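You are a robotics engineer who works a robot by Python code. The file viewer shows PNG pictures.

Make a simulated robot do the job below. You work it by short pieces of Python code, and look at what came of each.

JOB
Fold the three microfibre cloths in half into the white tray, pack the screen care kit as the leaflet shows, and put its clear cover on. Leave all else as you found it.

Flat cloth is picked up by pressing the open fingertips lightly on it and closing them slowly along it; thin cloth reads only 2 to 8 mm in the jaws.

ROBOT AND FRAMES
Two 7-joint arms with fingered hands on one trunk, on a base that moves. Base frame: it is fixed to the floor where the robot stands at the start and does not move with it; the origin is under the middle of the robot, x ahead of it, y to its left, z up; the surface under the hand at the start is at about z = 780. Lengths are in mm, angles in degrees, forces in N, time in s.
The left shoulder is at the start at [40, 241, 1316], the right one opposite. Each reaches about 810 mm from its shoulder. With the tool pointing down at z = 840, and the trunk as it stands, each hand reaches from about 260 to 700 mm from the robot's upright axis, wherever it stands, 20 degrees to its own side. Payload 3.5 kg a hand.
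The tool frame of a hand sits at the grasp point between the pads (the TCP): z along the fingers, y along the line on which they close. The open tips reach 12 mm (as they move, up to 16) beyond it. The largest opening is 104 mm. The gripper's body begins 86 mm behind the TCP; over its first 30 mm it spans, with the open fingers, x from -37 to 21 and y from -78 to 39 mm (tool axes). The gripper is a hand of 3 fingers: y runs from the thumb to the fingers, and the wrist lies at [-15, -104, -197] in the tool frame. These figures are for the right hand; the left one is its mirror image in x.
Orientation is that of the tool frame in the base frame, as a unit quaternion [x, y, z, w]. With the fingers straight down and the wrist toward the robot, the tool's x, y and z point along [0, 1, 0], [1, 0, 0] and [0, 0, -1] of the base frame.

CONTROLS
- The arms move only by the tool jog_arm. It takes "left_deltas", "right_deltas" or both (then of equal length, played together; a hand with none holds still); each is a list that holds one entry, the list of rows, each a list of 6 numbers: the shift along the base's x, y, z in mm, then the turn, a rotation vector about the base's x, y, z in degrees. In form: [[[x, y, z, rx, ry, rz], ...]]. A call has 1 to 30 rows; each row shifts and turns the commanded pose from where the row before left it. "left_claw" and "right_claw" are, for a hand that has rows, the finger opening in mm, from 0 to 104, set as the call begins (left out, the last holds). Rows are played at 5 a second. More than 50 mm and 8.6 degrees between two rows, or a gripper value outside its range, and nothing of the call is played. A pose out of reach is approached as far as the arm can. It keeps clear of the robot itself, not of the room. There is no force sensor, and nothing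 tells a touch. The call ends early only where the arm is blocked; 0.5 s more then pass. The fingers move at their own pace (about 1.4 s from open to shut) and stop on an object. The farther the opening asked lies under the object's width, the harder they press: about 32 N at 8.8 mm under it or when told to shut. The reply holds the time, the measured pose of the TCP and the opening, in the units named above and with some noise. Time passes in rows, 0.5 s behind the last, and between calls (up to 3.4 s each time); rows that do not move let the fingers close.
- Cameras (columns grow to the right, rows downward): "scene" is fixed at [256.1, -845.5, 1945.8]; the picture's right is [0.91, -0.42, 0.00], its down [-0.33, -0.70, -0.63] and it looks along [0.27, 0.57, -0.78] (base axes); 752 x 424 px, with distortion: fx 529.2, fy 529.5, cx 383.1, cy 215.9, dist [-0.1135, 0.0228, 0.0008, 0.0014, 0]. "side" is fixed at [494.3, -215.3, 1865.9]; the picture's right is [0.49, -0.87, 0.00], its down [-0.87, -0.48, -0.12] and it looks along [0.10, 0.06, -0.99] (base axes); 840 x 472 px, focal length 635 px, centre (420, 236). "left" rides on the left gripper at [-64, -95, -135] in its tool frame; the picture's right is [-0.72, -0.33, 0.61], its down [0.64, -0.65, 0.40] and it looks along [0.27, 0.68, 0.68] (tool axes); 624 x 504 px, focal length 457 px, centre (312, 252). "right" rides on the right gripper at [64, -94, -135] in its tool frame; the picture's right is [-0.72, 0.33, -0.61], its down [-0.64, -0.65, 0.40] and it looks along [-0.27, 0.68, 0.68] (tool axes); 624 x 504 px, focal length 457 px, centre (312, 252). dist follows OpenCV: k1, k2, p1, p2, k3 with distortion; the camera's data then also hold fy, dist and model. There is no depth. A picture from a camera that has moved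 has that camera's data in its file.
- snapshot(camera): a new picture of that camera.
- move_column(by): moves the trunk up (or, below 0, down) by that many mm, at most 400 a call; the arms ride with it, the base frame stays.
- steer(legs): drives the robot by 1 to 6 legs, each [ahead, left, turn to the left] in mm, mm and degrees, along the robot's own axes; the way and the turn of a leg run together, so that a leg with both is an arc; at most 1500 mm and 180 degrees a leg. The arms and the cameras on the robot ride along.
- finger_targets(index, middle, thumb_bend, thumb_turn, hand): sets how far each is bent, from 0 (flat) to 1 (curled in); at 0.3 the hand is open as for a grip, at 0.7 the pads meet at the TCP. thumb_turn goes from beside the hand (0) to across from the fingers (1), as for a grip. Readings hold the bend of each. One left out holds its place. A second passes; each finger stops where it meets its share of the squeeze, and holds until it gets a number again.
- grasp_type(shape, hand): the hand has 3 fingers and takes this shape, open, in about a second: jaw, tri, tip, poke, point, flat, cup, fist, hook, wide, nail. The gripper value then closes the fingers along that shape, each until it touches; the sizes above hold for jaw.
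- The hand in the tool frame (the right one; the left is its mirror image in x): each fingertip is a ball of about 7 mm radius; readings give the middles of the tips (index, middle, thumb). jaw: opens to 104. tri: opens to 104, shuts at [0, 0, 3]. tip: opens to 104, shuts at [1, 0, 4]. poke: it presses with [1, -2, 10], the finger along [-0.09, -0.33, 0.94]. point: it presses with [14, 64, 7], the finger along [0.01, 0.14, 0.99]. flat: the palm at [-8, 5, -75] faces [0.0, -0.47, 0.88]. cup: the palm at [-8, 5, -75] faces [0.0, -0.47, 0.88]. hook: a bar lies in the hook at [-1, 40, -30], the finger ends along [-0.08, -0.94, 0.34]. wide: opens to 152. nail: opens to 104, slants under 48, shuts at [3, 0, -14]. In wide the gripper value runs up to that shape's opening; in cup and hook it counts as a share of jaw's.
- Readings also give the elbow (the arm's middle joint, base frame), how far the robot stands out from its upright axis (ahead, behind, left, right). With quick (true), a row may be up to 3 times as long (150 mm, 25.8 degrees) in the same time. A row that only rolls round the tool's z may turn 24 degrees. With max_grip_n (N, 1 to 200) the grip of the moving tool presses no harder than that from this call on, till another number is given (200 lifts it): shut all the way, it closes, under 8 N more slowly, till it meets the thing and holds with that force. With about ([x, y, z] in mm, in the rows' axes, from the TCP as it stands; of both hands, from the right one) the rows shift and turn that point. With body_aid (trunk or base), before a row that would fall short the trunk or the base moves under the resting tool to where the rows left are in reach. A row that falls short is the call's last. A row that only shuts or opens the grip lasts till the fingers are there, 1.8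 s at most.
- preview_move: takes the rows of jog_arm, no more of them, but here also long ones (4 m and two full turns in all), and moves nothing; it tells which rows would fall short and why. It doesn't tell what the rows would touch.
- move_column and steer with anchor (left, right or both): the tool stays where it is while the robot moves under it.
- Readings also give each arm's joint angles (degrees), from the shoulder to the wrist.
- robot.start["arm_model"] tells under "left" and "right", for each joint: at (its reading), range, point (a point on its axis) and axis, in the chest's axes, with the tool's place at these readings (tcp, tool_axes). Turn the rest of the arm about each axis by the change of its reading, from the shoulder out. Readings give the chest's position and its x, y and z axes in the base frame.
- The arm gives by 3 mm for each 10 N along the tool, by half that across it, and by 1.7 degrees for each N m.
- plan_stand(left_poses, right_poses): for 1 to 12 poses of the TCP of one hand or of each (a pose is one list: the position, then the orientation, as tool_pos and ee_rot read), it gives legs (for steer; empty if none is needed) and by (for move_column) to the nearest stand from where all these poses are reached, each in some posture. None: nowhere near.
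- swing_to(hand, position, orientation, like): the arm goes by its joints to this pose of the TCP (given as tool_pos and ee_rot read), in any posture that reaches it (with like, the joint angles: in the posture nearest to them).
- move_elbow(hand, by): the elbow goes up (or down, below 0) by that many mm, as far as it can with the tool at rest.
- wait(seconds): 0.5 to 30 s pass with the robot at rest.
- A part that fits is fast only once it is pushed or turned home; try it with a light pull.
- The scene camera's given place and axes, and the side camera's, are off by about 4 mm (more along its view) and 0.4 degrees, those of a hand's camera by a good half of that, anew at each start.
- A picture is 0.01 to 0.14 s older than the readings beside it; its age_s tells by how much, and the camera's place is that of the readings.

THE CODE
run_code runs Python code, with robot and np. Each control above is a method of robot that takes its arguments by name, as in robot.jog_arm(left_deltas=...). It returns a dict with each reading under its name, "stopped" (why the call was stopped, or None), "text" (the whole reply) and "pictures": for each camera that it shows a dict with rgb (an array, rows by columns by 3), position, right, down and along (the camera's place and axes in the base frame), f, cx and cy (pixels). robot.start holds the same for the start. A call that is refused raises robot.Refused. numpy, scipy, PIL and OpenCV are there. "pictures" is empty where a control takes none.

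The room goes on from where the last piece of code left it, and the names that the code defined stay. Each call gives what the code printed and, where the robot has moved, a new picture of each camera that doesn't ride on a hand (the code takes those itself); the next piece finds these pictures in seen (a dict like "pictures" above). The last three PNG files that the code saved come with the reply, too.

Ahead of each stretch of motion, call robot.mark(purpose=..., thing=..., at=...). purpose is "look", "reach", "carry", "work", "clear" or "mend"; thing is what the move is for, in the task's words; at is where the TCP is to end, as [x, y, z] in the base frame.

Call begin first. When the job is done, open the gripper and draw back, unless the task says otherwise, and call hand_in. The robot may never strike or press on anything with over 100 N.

Request:
begin()

```text
The code runs in /workdir/runs/start0.
clock: 0.0
left_tool_pos: [429.7, 103.6, 1072.2]
left_ee_rot: [0.707, 0.707, -0.001, -0.001]
left_width: 103.6
left_shape: jaw
left_bend: [0.3, 0.3, 0.3, 0.97]
left_fingertips: [[-6.5, 58.3, 2.3], [11.1, 58.8, 4.2], [0.6, -58.7, 2.2]]
left_joint angles: [27.3, 0.1, -26.7, 126.4, -6.3, -114.8, 23.5]
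left_elbow: [185.2, 225.4, 1048.8]
right_tool_pos: [445.3, -296.4, 1001.7]
right_ee_rot: [0.706, 0.708, 0.0, 0.0]
right_width: 103.7
right_shape: jaw
right_bend: [0.3, 0.3, 0.3, 0.97]
right_fingertips: [[6.1, 57.8, 2.9], [-11.0, 59.1, 4.2], [-0.3, -59.3, 2.0]]
right_joint angles: [12.1, 24.3, -0.3, 122.3, 21.2, -91.7, 12.9]
right_elbow: [111.8, -365.0, 1048.7]
trunk travel left (down, up): [-411.0, 343.0]
robot x, y, heading: [-0.5, 0.7, 0.1]
stands out: [521.0, 240.0, 301.0, 430.0]
chest position: [20.8, -0.2, 1318.3]
chest axes: [[0.9984, 0.0, -0.0558], [0.0, 1.0, 0.0], [0.0558, 0.0, 0.9984]]
at 0 s; pictures: scene, side
```

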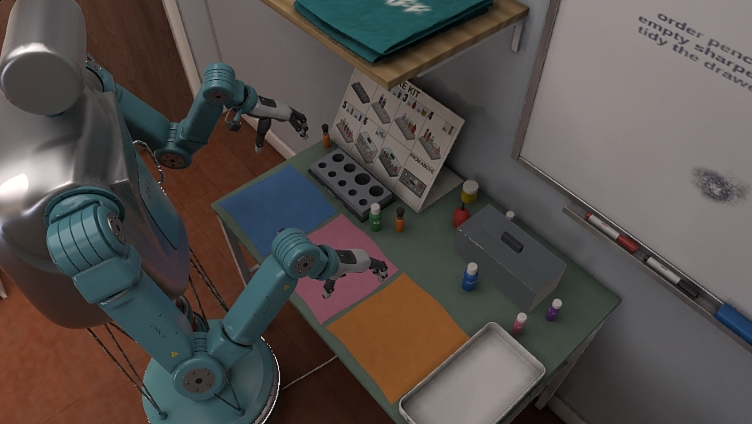

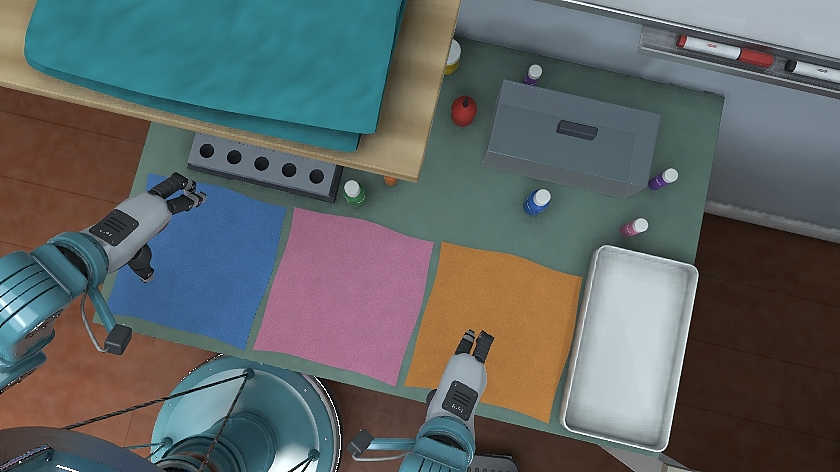

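```python
import cv2, json
from PIL import Image
print(robot.start.keys())
print(robot.start['text'] if 'text' in robot.start else '')
P={}
for c in ['scene','side','left','right']:
    r=robot.snapshot(camera=c)
    P[c]=r['pictures'][c]
    print(c,{k:v for k,v in P[c].items() if k!='rgb'})
def save(name,img,scale=1,box=None):
    if box is not None: img=img[box[1]:box[3],box[0]:box[2]]
    if scale!=1: img=cv2.resize(img,None,fx=scale,fy=scale,interpolation=cv2.INTER_CUBIC)
    Image.fromarray(img).save(name)
save('l.png',P['left']['rgb'],2)
save('r.png',P['right']['rgb'],2)
save('s.png',P['scene']['rgb'],5,(290,50,590,260))
print(robot.start['arm_model'])
```

```text
dict_keys(['stopped', 'text', 'clock', 'left_tool_pos', 'left_ee_rot', 'left_width', 'left_shape', 'left_bend', 'left_fingertips', 'left_joint angles', 'left_elbow', 'right_tool_pos', 'right_ee_rot', 'right_width', 'right_shape', 'right_bend', 'right_fingertips', 'right_joint angles', 'right_elbow', 'trunk travel left (down, up)', 'robot x, y, heading', 'stands out', 'chest position', 'chest axes', 'pictures', 'arm_model'])
clock: 0.0
left_tool_pos: [429.7, 103.6, 1072.2]
left_ee_rot: [0.707, 0.707, -0.001, -0.001]
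left_width: 103.6
left_shape: jaw
left_bend: [0.3, 0.3, 0.3, 0.97]
left_fingertips: [[-6.5, 58.3, 2.3], [11.1, 58.8, 4.2], [0.6, -58.7, 2.2]]
left_joint angles: [27.3, 0.1, -26.7, 126.4, -6.3, -114.8, 23.5]
left_elbow: [185.2, 225.4, 1048.8]
right_tool_pos: [445.3, -296.4, 1001.7]
right_ee_rot: [0.706, 0.708, 0.0, 0.0]
right_width: 103.7
right_shape: jaw
right_bend: [0.3, 0.3, 0.3, 0.97]
right_fingertips: [[6.1, 57.8, 2.9], [-11.0, 59.1, 4.2], [-0.3, -59.3, 2.0]]
right_joint angles: [12.1, 24.3, -0.3, 122.3, 21.2, -91.7, 12.9]
right_elbow: [111.8, -365.0, 1048.7]
trunk travel left (down, up): [-411.0, 343.0]
robot x, y, heading: [-0.5, 0.7, 0.1]
stands out: [521.0, 240.0, 301.0, 430.0]
chest position: [20.8, -0.2, 1318.3]
chest axes: [[0.9984, 0.0, -0.0558], [0.0, 1.0, 0.0], [0.0558, 0.0, 0.9984]]
scene {'position': array([ 256.1, -845.5, 1945.8]), 'right': array([ 0.9059, -0.4236,  0.    ]), 'down': array([-0.3292, -0.7041, -0.6292]), 'along': array([ 0.2665,  0.57  , -0.7772]), 'f': 529.2, 'cx': 383.1, 'cy': 215.9, 'fy': 529.5, 'dist': array([-0.1135,  0.0228,  0.0008,  0.0014,  0.    ]), 'model': 'radial', 'age_s': 0.084}
side {'position': array([ 494.3, -215.3, 1865.9]), 'right': array([ 0.487 , -0.8734,  0.    ]), 'down': array([-0.8674, -0.4836, -0.1175]), 'along': array([ 0.1027,  0.0572, -0.9931]), 'f': 634.6, 'cx': 420.0, 'cy': 236.0, 'age_s': 0.098}
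left {'position': array([ 335. ,   39.4, 1207.6]), 'right': array([-0.3257, -0.7198, -0.6129]), 'down': array([-0.6528,  0.6402, -0.4049]), 'along': array([ 0.6838,  0.2683, -0.6785]), 'f': 456.8, 'cx': 312.0, 'cy': 252.0, 'age_s': 0.038}
right {'position': array([ 350.7, -232.8, 1138.8]), 'right': array([ 0.326 , -0.7196,  0.6131]), 'down': array([-0.6535, -0.6402, -0.4039]), 'along': array([ 0.6832, -0.269 , -0.6789]), 'f': 456.8, 'cx': 312.0, 'cy': 252.0, 'age_s': 0.047}
{'left': {'at': [27.35, 0.05, -26.73, 126.44, -6.27, -114.77, 23.52], 'range': [[-66.0, 170.0], [-23.0, 147.0], [-147.0, 147.0], [2.0, 144.0], [-164.0, 164.0], [-115.0, 115.0], [-172.0, 172.0]], 'point': [[20.0, 173.5, 0.0], [20.0, 240.5, 0.0], [61.6, 240.6, -80.4], [181.4, 227.9, -256.1], [238.1, 187.9, -193.3], [307.3, 119.3, -30.9], [342.8, 119.3, -73.0]], 'axis': [[0.0, -1.0, 0.0], [0.8882, 0.0, 0.4594], [-0.4594, -0.0009, 0.8882], [-0.3991, -0.8932, -0.2074], [-0.3655, 0.3624, -0.8574], [-0.3049, -0.9169, -0.2576], [-0.6454, 0.0, 0.7638]], 'slides': [False, False, False, False, False, False, False], 'tcp': [422.5, 104.2, -222.1], 'tool_axes': [[0.0, 1.0, 0.0], [0.9984, 0.0, 0.0557], [0.0557, 0.0, -0.9984]]}, 'right': {'at': [12.06, 24.33, -0.25, 122.31, 21.18, -91.7, 12.91], 'range': [[-66.0, 170.0], [-23.0, 147.0], [-147.0, 147.0], [2.0, 144.0], [-164.0, 164.0], [-115.0, 115.0], [-172.0, 172.0]], 'point': [[20.0, -173.5, 0.0], [20.0, -240.5, 0.0], [37.2, -277.8, -80.6], [105.5, -364.6, -262.8], [189.8, -354.7, -223.3], [327.0, -312.4, -100.0], [362.5, -312.4, -142.0]], 'axis': [[0.0, -1.0, 0.0], [-0.9779, 0.0, -0.2089], [0.1903, -0.4119, -0.8911], [-0.0817, -0.9112, 0.4037], [0.7252, 0.2235, 0.6513], [0.1708, -0.9747, 0.1444], [0.6453, -0.0001, -0.7639]], 'slides': [False, False, False, False, False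, False, False], 'tcp': [442.3, -297.3, -291.1], 'tool_axes': [[-0.0001, 1.0, -0.0002], [0.9985, 0.0001, 0.0556], [0.0556, -0.0002, -0.9985]]}}
at 0 s; pictures: l.png, r.png, s.png
```

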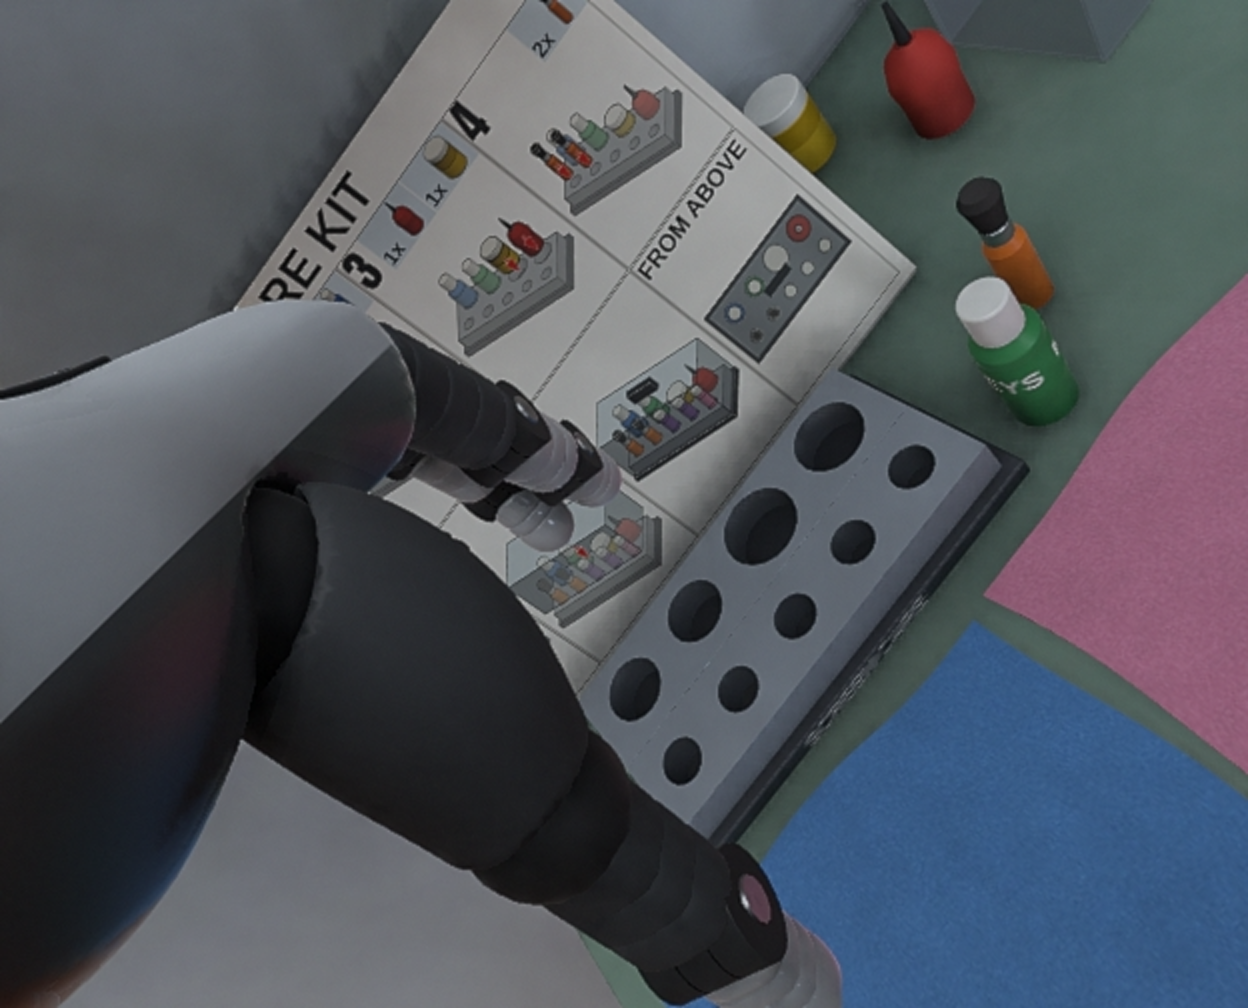

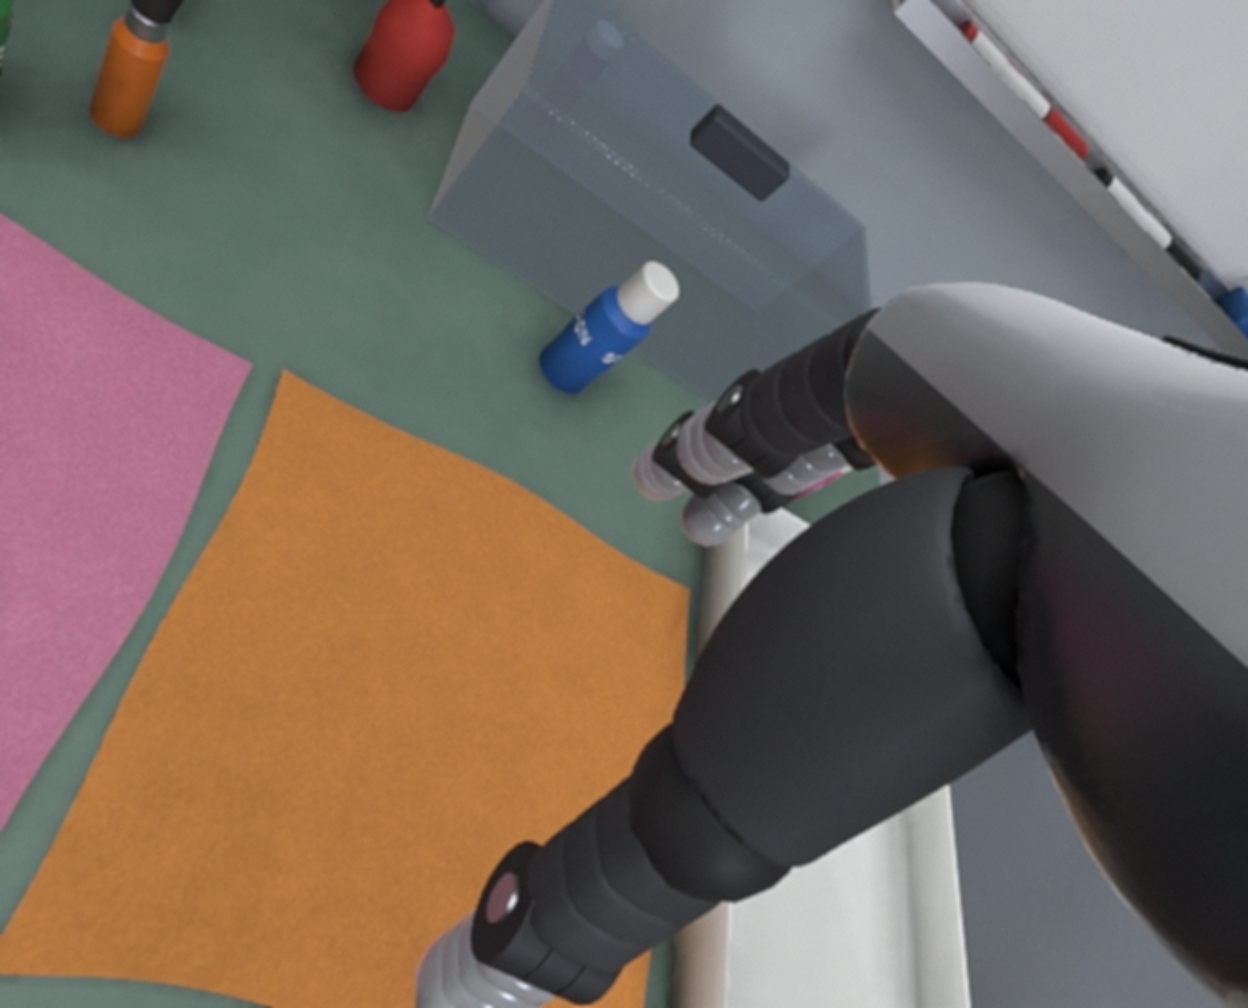

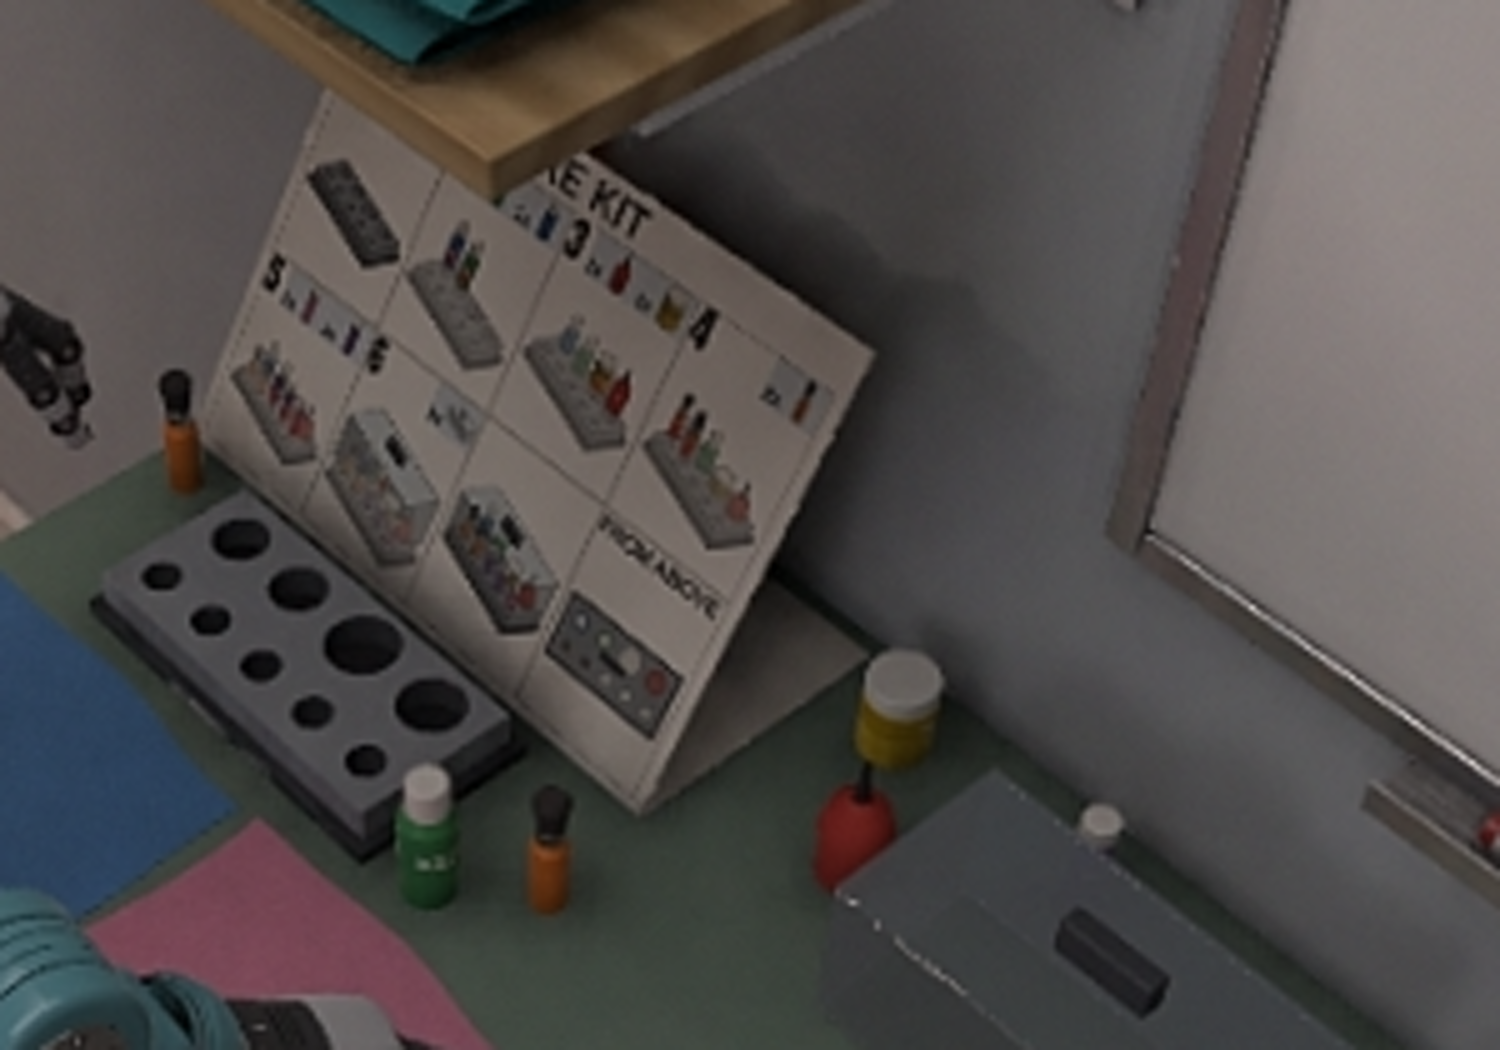

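```python
def avg(c,n=6):
    ims=[]
    for i in range(n):
        p=robot.snapshot(camera=c)['pictures'][c]
        ims.append(p['rgb'].astype(float))
    p=dict(p); p['rgb']=np.clip(np.mean(ims,0),0,255).astype(np.uint8)
    return p
for c in ['scene','side','left','right']:
    P[c]=avg(c)
P0=dict(P)
def bright(im,g=1.5): return np.clip(im.astype(float)*g,0,255).astype(np.uint8)
save('l.png',bright(P['left']['rgb']),5,(230,0,460,330))
save('s.png',bright(P['scene']['rgb']),9,(325,60,470,220))
save('d.png',P['side']['rgb'],2)
```

```text
at 0 s; pictures: l.png, s.png, d.png
```

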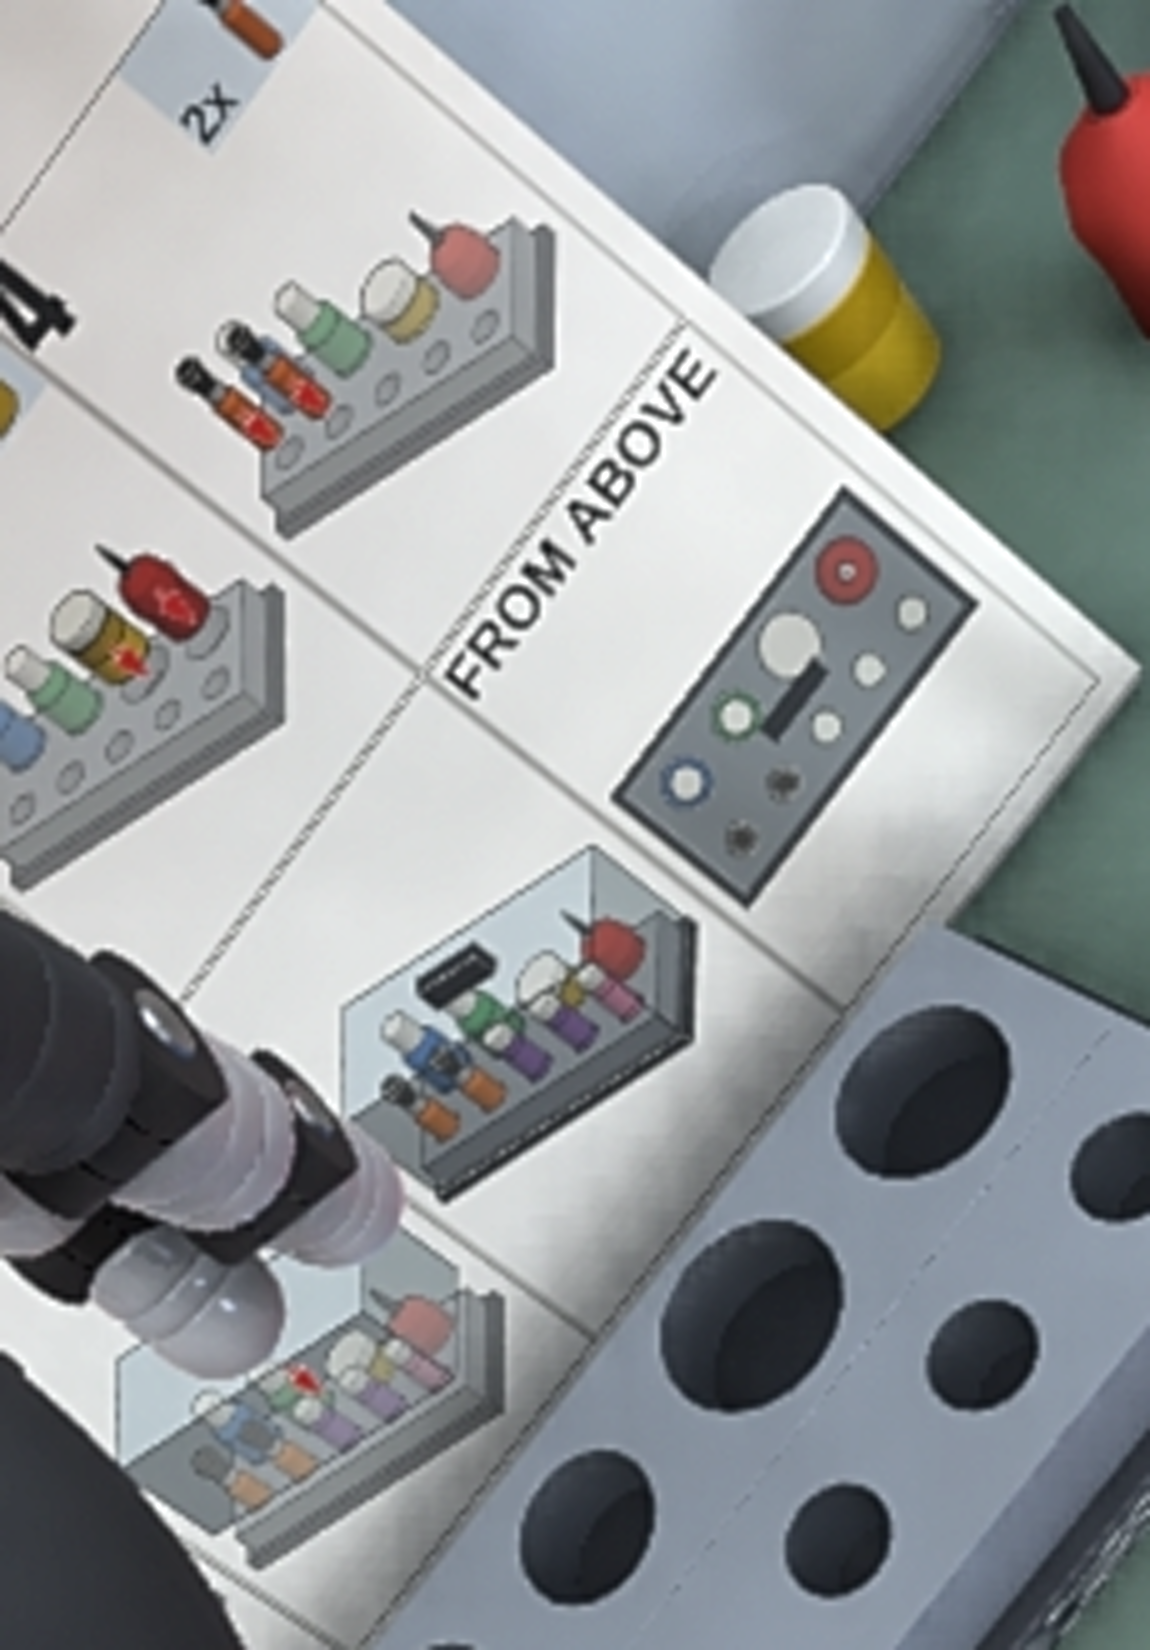

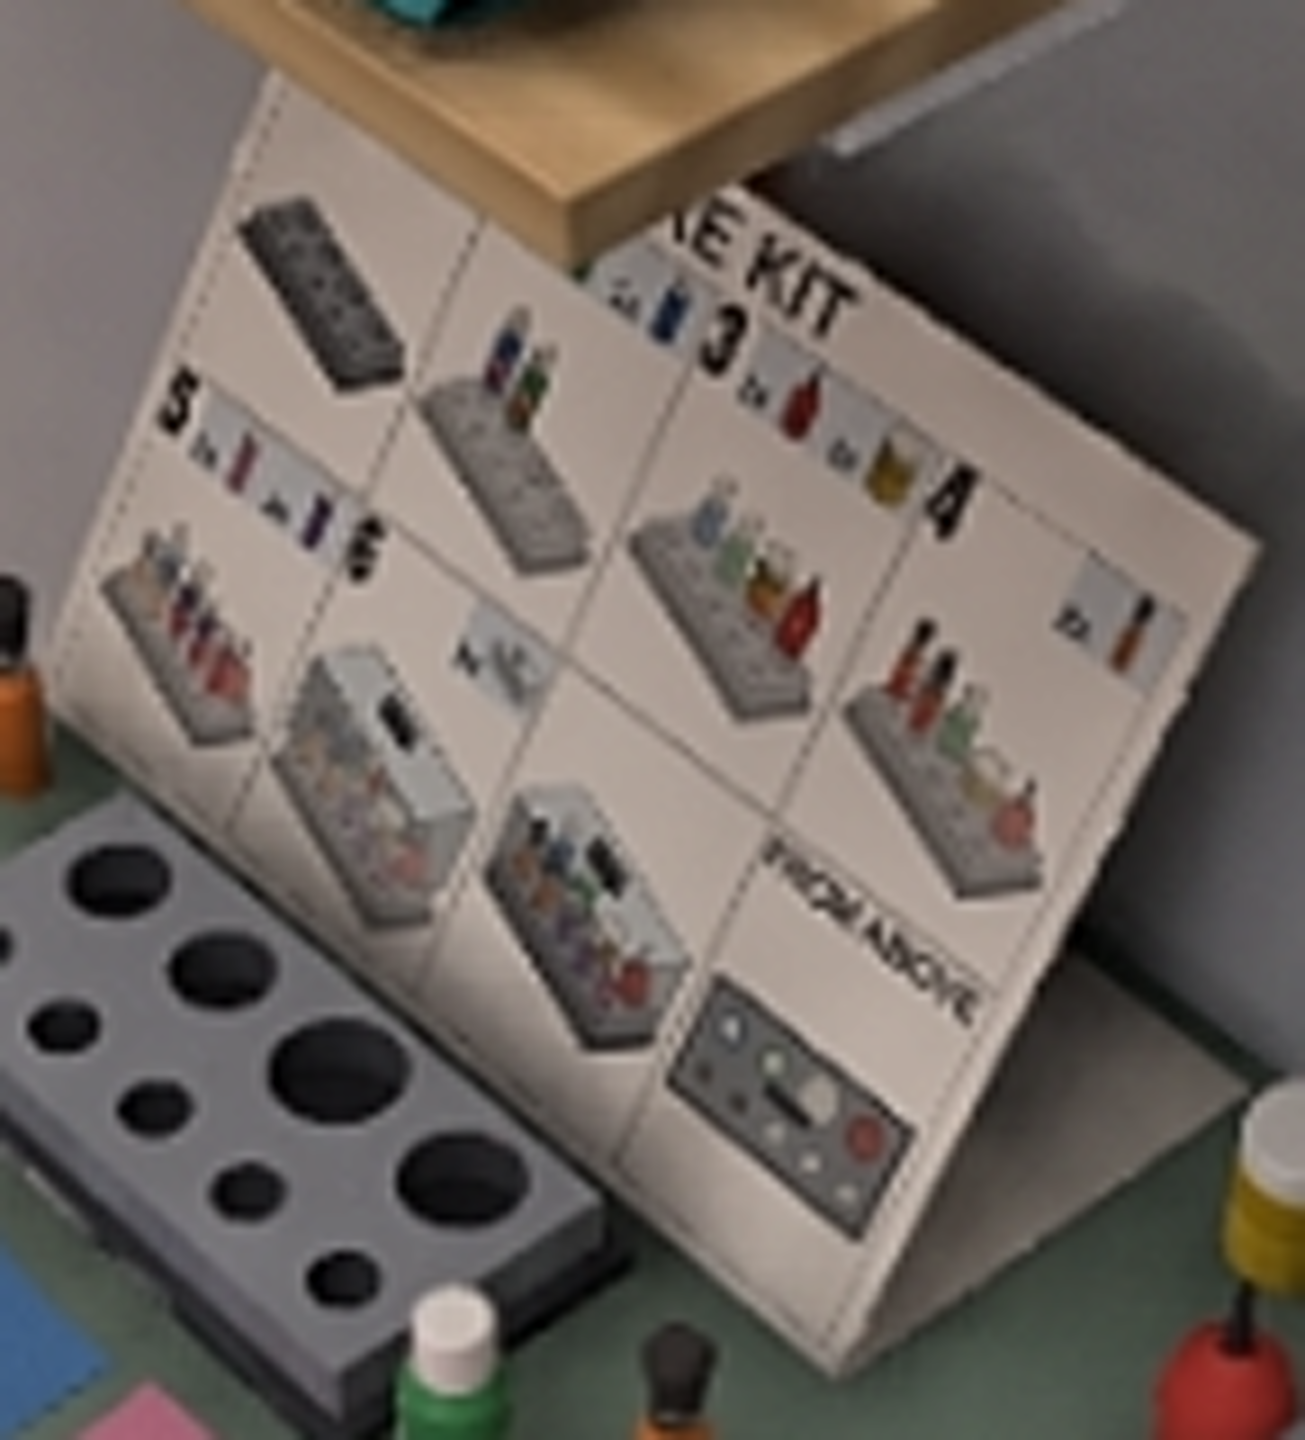

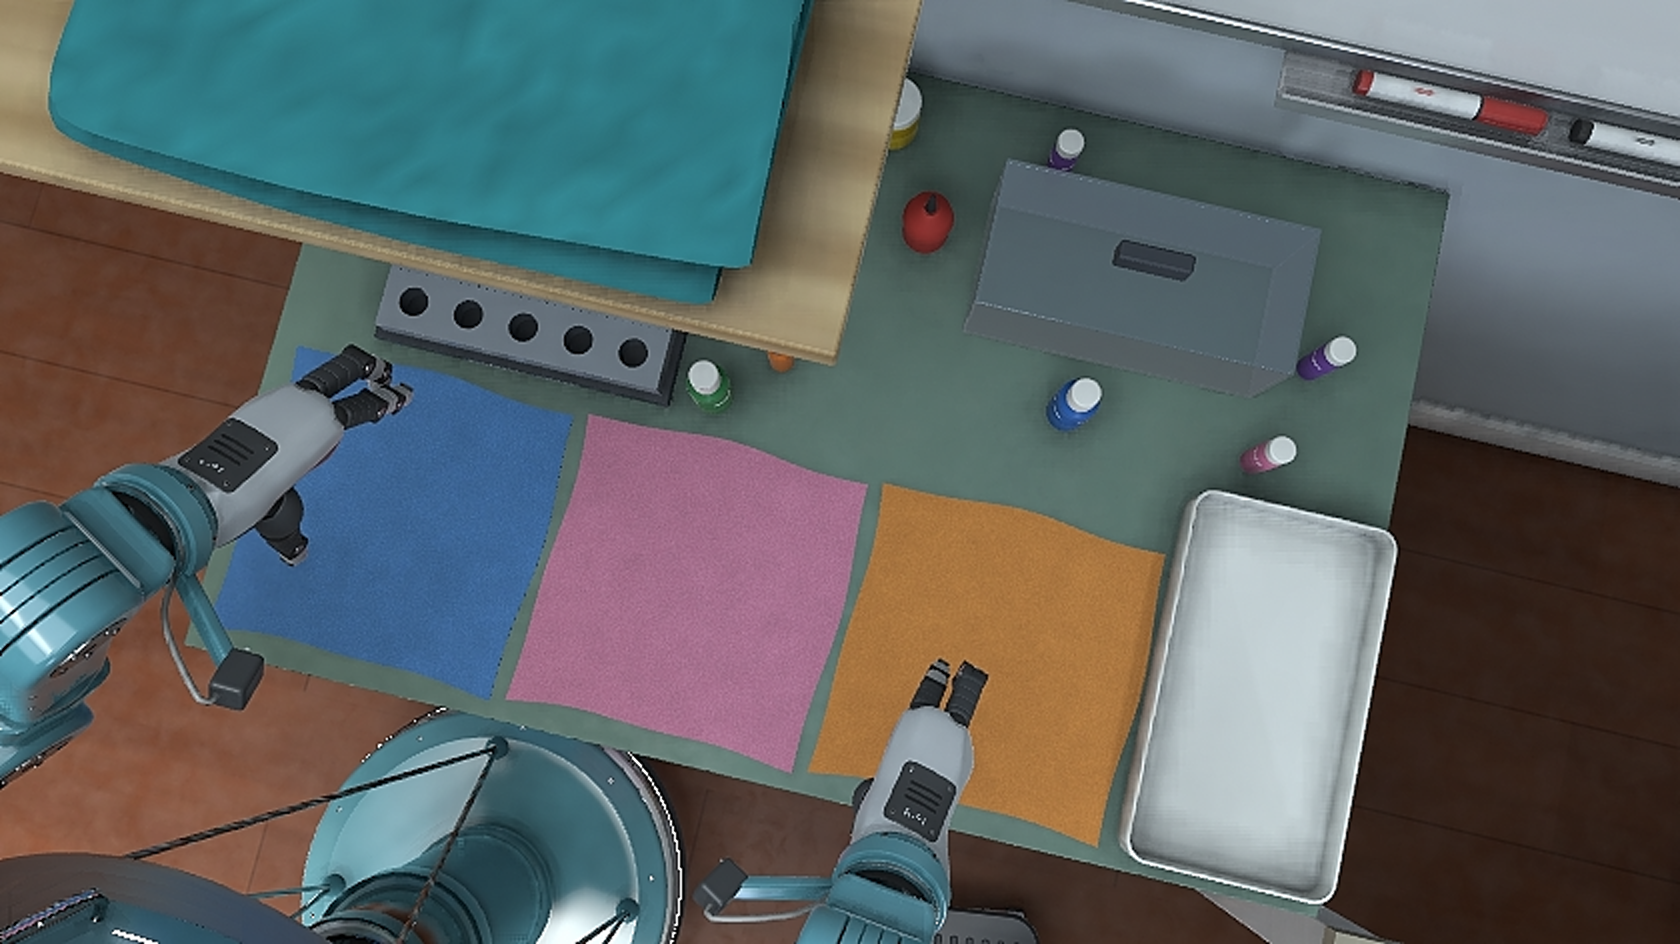

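```python
from scipy.spatial.transform import Rotation as Rot
from scipy.optimize import least_squares
np.set_printoptions(precision=1,suppress=True,linewidth=160)
def Rc(p): return np.array([p['right'],p['down'],p['along']],float)
def proj(p,X):
    X=np.atleast_2d(np.array(X,float)); c=(X-p['position'])@Rc(p).T
    x=c[:,0]/c[:,2]; y=c[:,1]/c[:,2]
    if 'dist' in p:
        k1,k2,p1,p2,k3=p['dist']; r2=x*x+y*y; f=1+k1*r2+k2*r2**2+k3*r2**3
        x,y=x*f+2*p1*x*y+p2*(r2+2*x*x), y*f+p1*(r2+2*y*y)+2*p2*x*y
    return np.stack([p['f']*x+p['cx'],p.get('fy',p['f'])*y+p['cy']],1)
def ray(p,u,v):
    x=(u-p['cx'])/p['f']; y=(v-p['cy'])/p.get('fy',p['f'])
    if 'dist' in p:
        x,y=cv2.undistortPoints(np.array([[[x,y]]],float),np.eye(3),np.array(p['dist'],float))[0,0]
    d=np.array([x,y,1])@Rc(p); return d/np.linalg.norm(d)
def onz(p,u,v,z):
    d=ray(p,u,v); return p['position']+d*(z-p['position'][2])/d[2]
def tri(obs):
    A=np.zeros((3,3)); b=np.zeros(3)
    for p,u,v in obs:
        d=ray(p,u,v); M=np.eye(3)-np.outer(d,d); A+=M; b+=M@p['position']
    X=np.linalg.solve(A,b)
    return X,[np.round(proj(p,X)[0]-[u,v],1) for p,u,v in obs]
def ortho(p,z,x0,x1,y0,y1,s=1.0,grid=50):
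    xs=np.arange(x1,x0,-1/s); ys=np.arange(y1,y0,-1/s)
    Y,X=np.meshgrid(ys,xs)
    uv=proj(p,np.stack([X.ravel(),Y.ravel(),np.full(X.size,z)],1)).astype(np.float32)
    im=cv2.remap(p['rgb'],uv[:,0].reshape(X.shape),uv[:,1].reshape(X.shape),cv2.INTER_CUBIC)
    if grid:
        ov=im.copy()
        for x in np.arange(np.ceil(x0/grid)*grid,x1,grid):
            r=int((x1-x)*s); cv2.line(ov,(0,r),(im.shape[1],r),(255,255,0),1); cv2.putText(im,str(int(x)),(2,r-2),0,0.45,(255,255,255),1);cv2.putText(ov,str(int(x)),(2,r-2),0,0.45,(255,255,255),1)
        for y in np.arange(np.ceil(y0/grid)*grid,y1,grid):
            c=int((y1-y)*s); cv2.line(ov,(c,0),(c,im.shape[0]),(255,255,0),1); cv2.putText(im,str(int(y)),(c+2,12),0,0.45,(255,255,255),1);cv2.putText(ov,str(int(y)),(c+2,12),0,0.45,(255,255,255),1)
        im=cv2.addWeighted(im,0.7,ov,0.3,0)
    return im
save('o1.png',ortho(P['side'],780,100,1100,-750,450,1.3))
save('o2.png',bright(ortho(P['scene'],780,100,1100,-750,450,1.3),1.3))
save('s.png',bright(P['scene']['rgb'],1.4),4,(400,150,640,424))
```

```text
at 0 s; pictures: o1.png, o2.png, s.png
```

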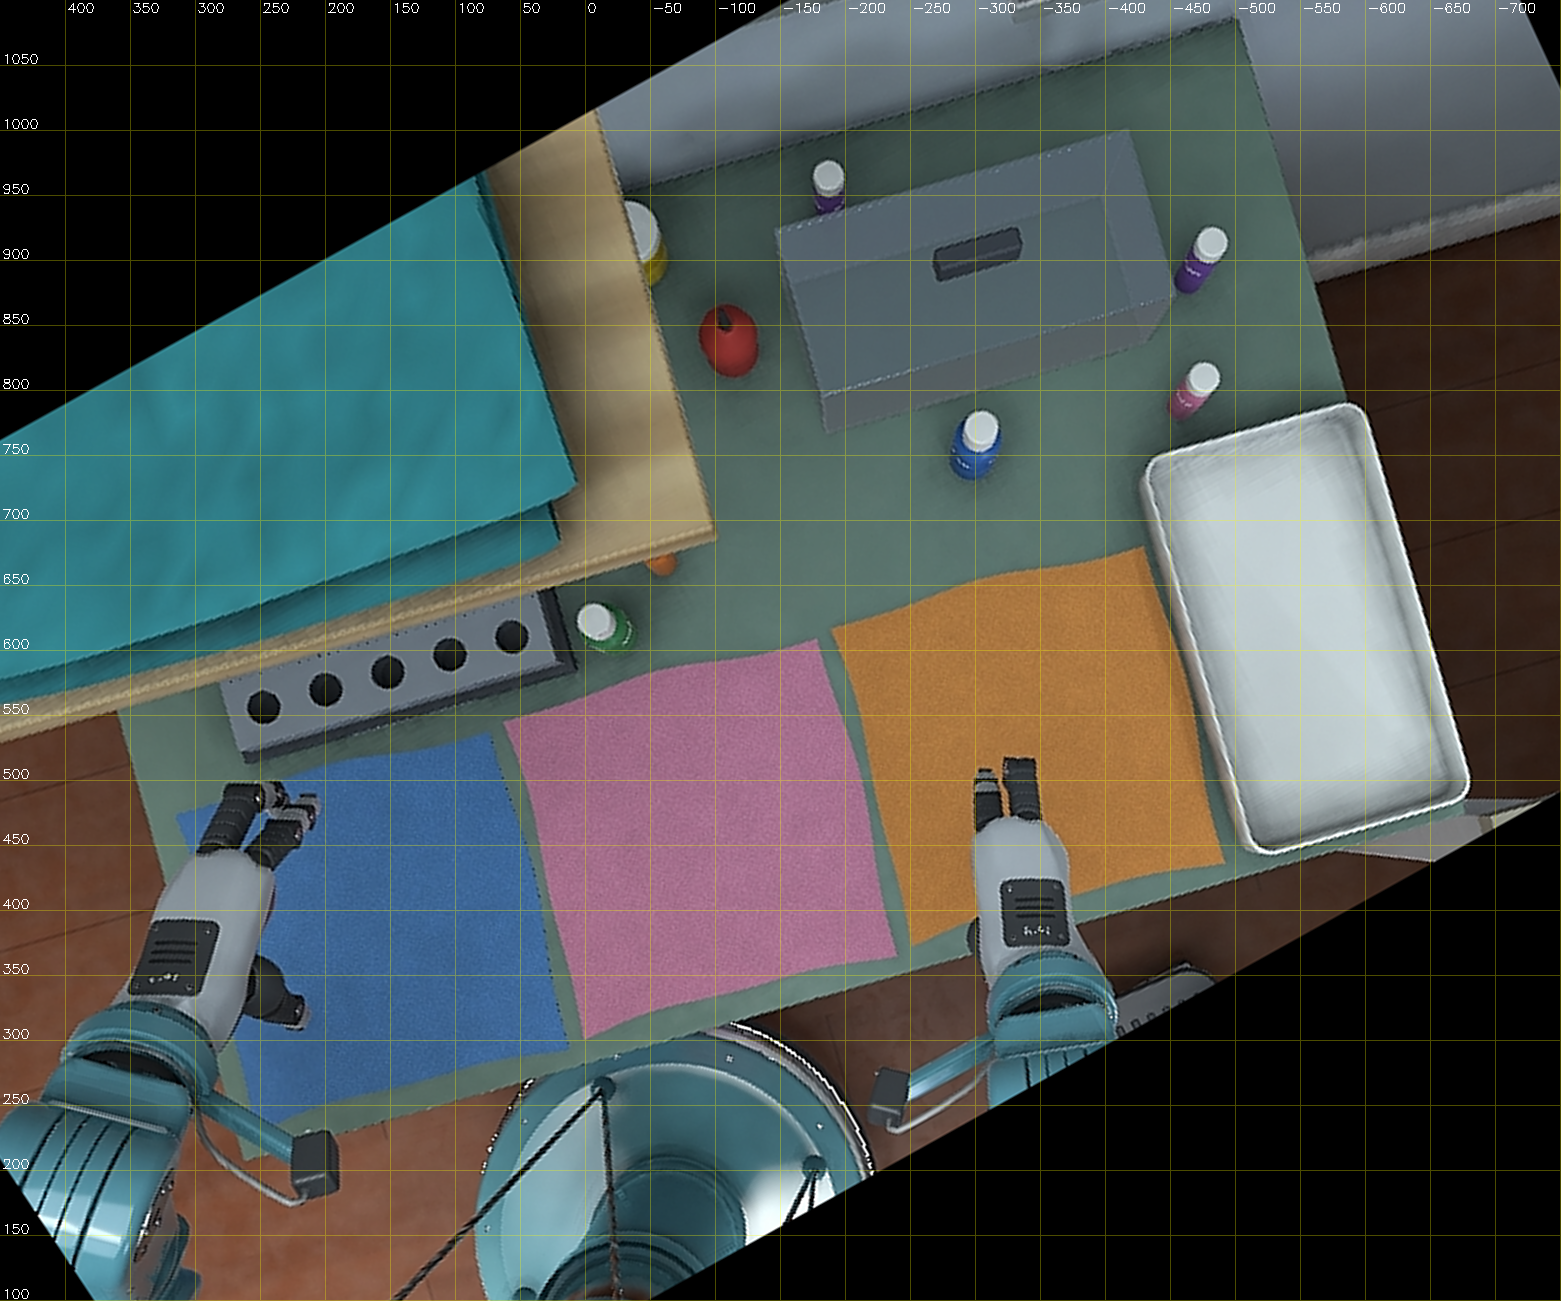

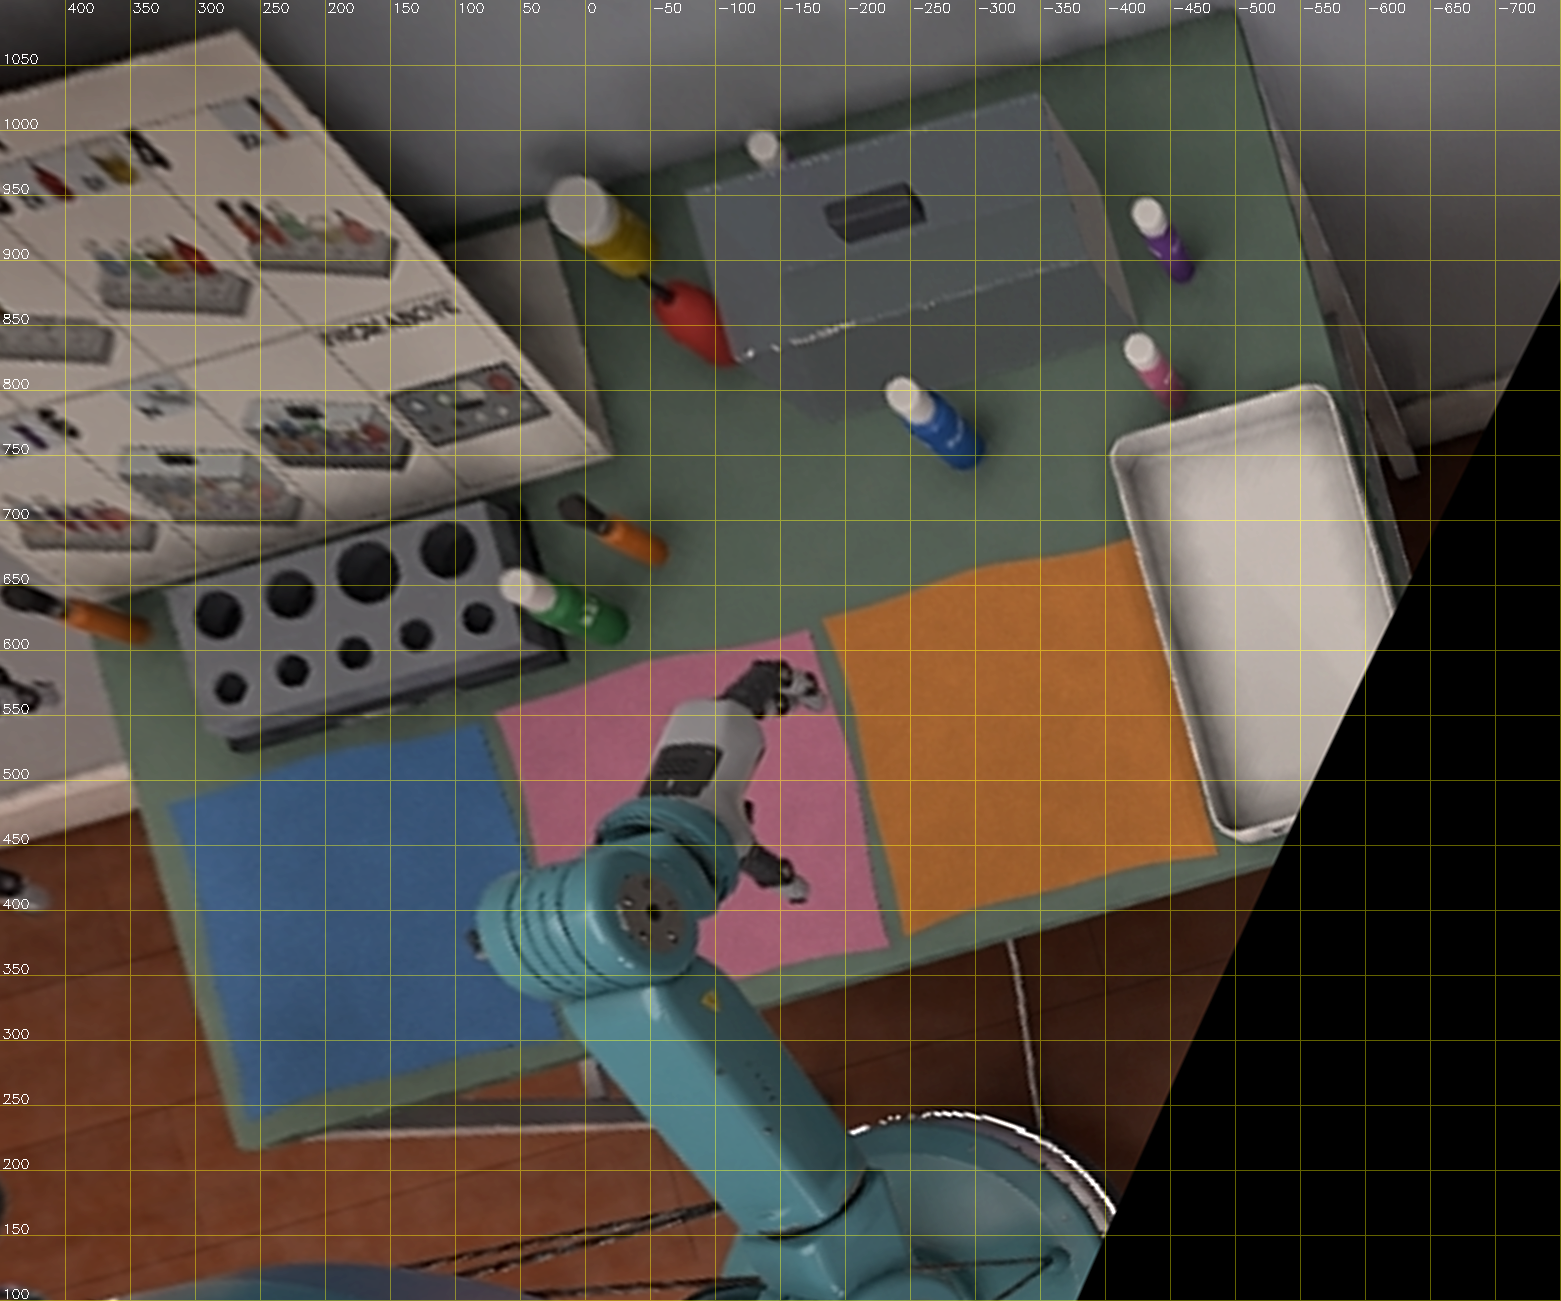

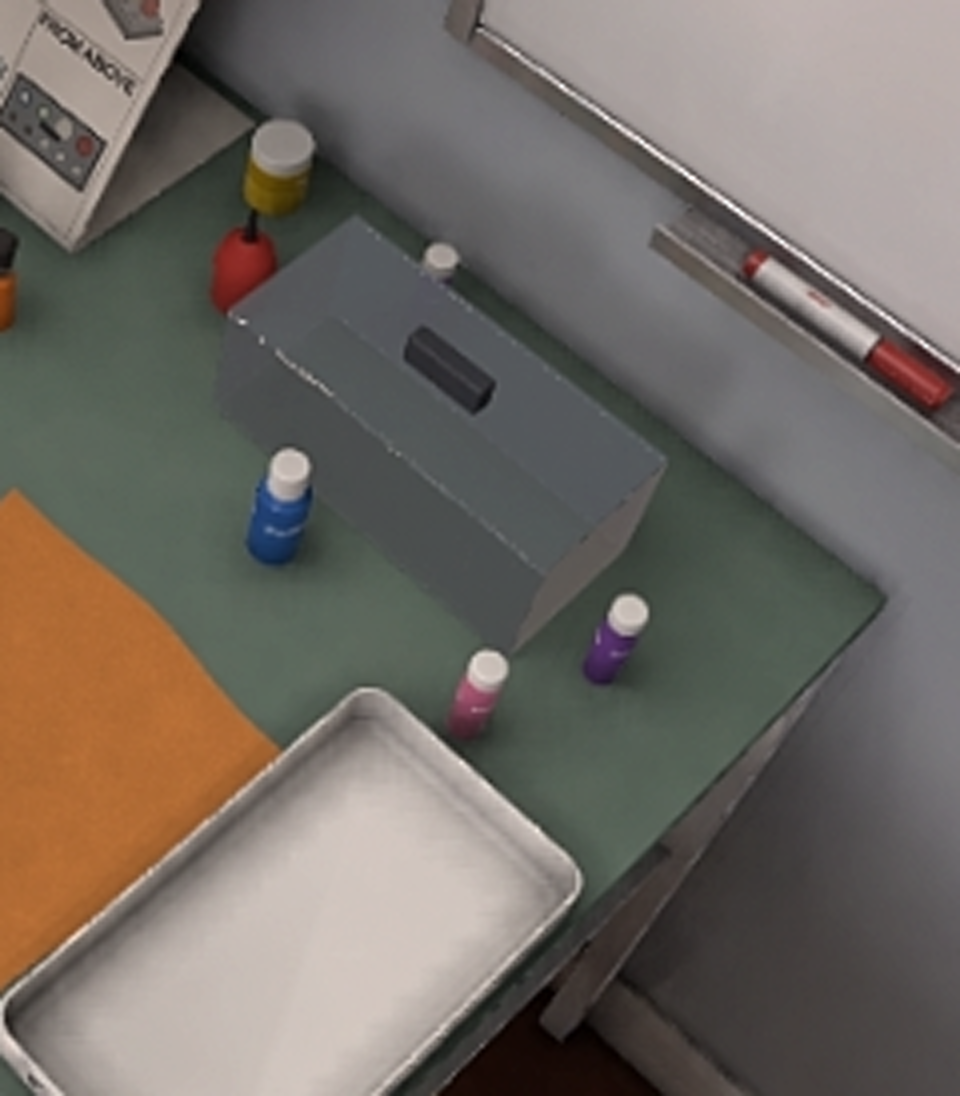

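```python
def crops(p,pts,h=14,s=10,cols=5,g=1.3,marks=None):
    tiles=[]
    im=cv2.copyMakeBorder(bright(p['rgb'],g),100,100,100,100,cv2.BORDER_CONSTANT)
    for i,(u,v) in enumerate(pts):
        ui,vi=int(round(u)),int(round(v))
        t=im[vi-h+100:vi+h+101,ui-h+100:ui+h+101]
        t=cv2.resize(t,None,fx=s,fy=s,interpolation=cv2.INTER_CUBIC)
        c=(int((u-ui+h+0.5)*s),int((v-vi+h+0.5)*s))
        cv2.drawMarker(t,c,(255,255,0),cv2.MARKER_CROSS,12,1)
        cv2.putText(t,f"{i}:{u:.1f},{v:.1f}",(2,14),0,0.5,(255,255,255),1)
        cv2.rectangle(t,(0,0),(t.shape[1]-1,t.shape[0]-1),(0,0,0),1)
        tiles.append(t)
    while len(tiles)%cols: tiles.append(np.zeros_like(tiles[0]))
    return np.vstack([np.hstack(tiles[i:i+cols]) for i in range(0,len(tiles),cols)])
def dark_ellipses(p,box,thr,amin=40):
    g=cv2.cvtColor(p['rgb'],cv2.COLOR_RGB2GRAY).astype(np.float32)[box[1]:box[3],box[0]:box[2]]
    S=4; g=cv2.resize(g,None,fx=S,fy=S,interpolation=cv2.INTER_CUBIC)
    cs,_=cv2.findContours((g<thr).astype(np.uint8),cv2.RETR_LIST,cv2.CHAIN_APPROX_NONE)
    out=[]
    for c in cs:
        a=cv2.contourArea(c)/S/S
        if a<amin or len(c)<10: continue
        e=cv2.fitEllipse(c); ea=np.pi*e[1][0]*e[1][1]/4/S/S
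        if abs(ea/a-1)<0.04:
            out.append(dict(c=((e[0][0]+.5)/S-.5+box[0],(e[0][1]+.5)/S-.5+box[1]),ax=(e[1][0]/S,e[1][1]/S),pts=(c[:,0]+.5)/S-.5+box[:2]))
    return out
E={}
E['side']=dark_ellipses(P['side'],(190,135,335,195),65)
E['scene']=dark_ellipses(P['scene'],(305,145,395,215),48,20)
E['left']=dark_ellipses(P['left'],(290,180,500,410),68)
for k in E:
    print(k)
    for e in E[k]: print(np.round(e['c'],2).tolist(),np.round(e['ax'],1))
save('a.png',crops(P['side'],[(148,173),(286,207),(245,349),(294,207),(433,242),(397,386),(253,349),(441,242),(582,276),(549,423),(404,386),(724,96),(94,321),(352,188),(542,197),(640,225),(671,175),(535,71),(418,181),(465,102)]))
Xs=[onz(P['side'],u,v,780) for u,v in [(148,173),(286,207),(245,349),(294,207),(433,242),(397,386),(253,349),(441,242),(582,276),(549,423),(404,386),(724,96),(94,321)]]
print(np.array(Xs))
for c in ['scene','left','right']: print(c,proj(P[c],Xs).tolist())
```

```text
side
[316.13, 176.06] [14.  14.4]
[288.6, 169.61] [13.9 14.3]
[261.14, 163.27] [13.7 14.5]
[233.71, 156.8] [13.7 14.5]
[206.39, 150.45] [13.8 14.3]
scene
[362.67, 201.79] [6.4 8.3]
[352.01, 192.03] [6.3 8.3]
[375.83, 190.67] [10.8 14.7]
[341.74, 182.75] [6.2 8.3]
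[362.06, 178.6] [11.7 15.8]
[331.67, 173.67] [5.7 8.2]
[349.19, 167.42] [ 8.8 12.1]
[321.9, 164.85] [5.3 8. ]
[337.67, 157.41] [ 8.3 11.8]
left
[340.77, 380.08] [18.7 24.1]
[368.74, 344.15] [19.3 23.7]
[317.1, 344.23] [24.  32.7]
[397.2, 307.67] [19.8 23.8]
[347.07, 305.17] [24.9 32.7]
[426.07, 270.64] [19.9 24.2]
[379.94, 262.81] [32.2 41.8]
[455.31, 233.04] [19.7 25. ]
[414.25, 218.06] [29.3 39.4]
[[ 472.3  315.3  780. ]
 [ 537.7   74.6  780. ]
 [ 295.1   11.7  780. ]
 [ 544.5   62.5  780. ]
 [ 608.4 -177.4  780. ]
 [ 366.7 -242.4  780. ]
 [ 301.6   -0.1  780. ]
 [ 615.1 -189.4  780. ]
 [ 681.4 -428.3  780. ]
 [ 437.3 -493.   780. ]
 [ 372.4 -252.6  780. ]
 [1086.4 -501.   780. ]
 [ 210.5  259.5  780. ]]
scene [[287.3077027748128, 165.70773383804078], [335.83687857740216, 213.42377469977203], [260.59437697536754, 259.7547443897064], [339.6281283544561, 215.63569980087274], [396.9421532248784, 272.25285557375497], [319.33223019750614, 327.9344456460796], [264.2308878228391, 262.22704894413164], [401.28304222436503, 274.85909621736835], [470.1803214019636, 341.1098601633519], [389.91956357759193, 408.2544950967583], [323.0414356069256, 330.5118645379647], [619.8211255204062, 300.9767006120778], [208.6461810289621, 205.83603081986254]]
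left [[330.7241533973411, 511.48636051734627], [489.9258354881035, 318.0372545923457], [839.766684443128, 576.5677610447137], [496.1422139845324, 305.20000185020274], [670.7979206330808, 94.85408307970766], [1191.1737969163169, 197.9669565849394], [848.3199391934602, 553.8140790179207], [676.6725082958322, 82.23667045930264], [864.8613936714207, -148.93442474530605], [1598.7225882749124, -241.12005898235492], [1197.49983283453, 178.42489167637495], [593.7143363047766, -207.8799360742102], [561.4700658594162, 935.8902242732903]]
right [[-1153.2046669552772, -475.57809417243845], [-289.7017484614645, -23.542440576318484], [-1040.7090094752791, 332.9392486434371], [-256.93033818089145, -11.088999892900688], [113.52089124219302, 185.4268958938052], [-57.37484600967923, 501.8366118078941], [-937.5000299512569, 338.80636639158945], [129.28330684807355, 190.36072295483942], [336.92766293578404, 299.2382877857879], [306.51576846713476, 564.338422025513], [-32.04826748243363, 500.4227381228029], [430.8287749111719, 160.39201628803212], [-18101.998299065766, -2083.457155130662]]
at 0 s; pictures: a.png
```

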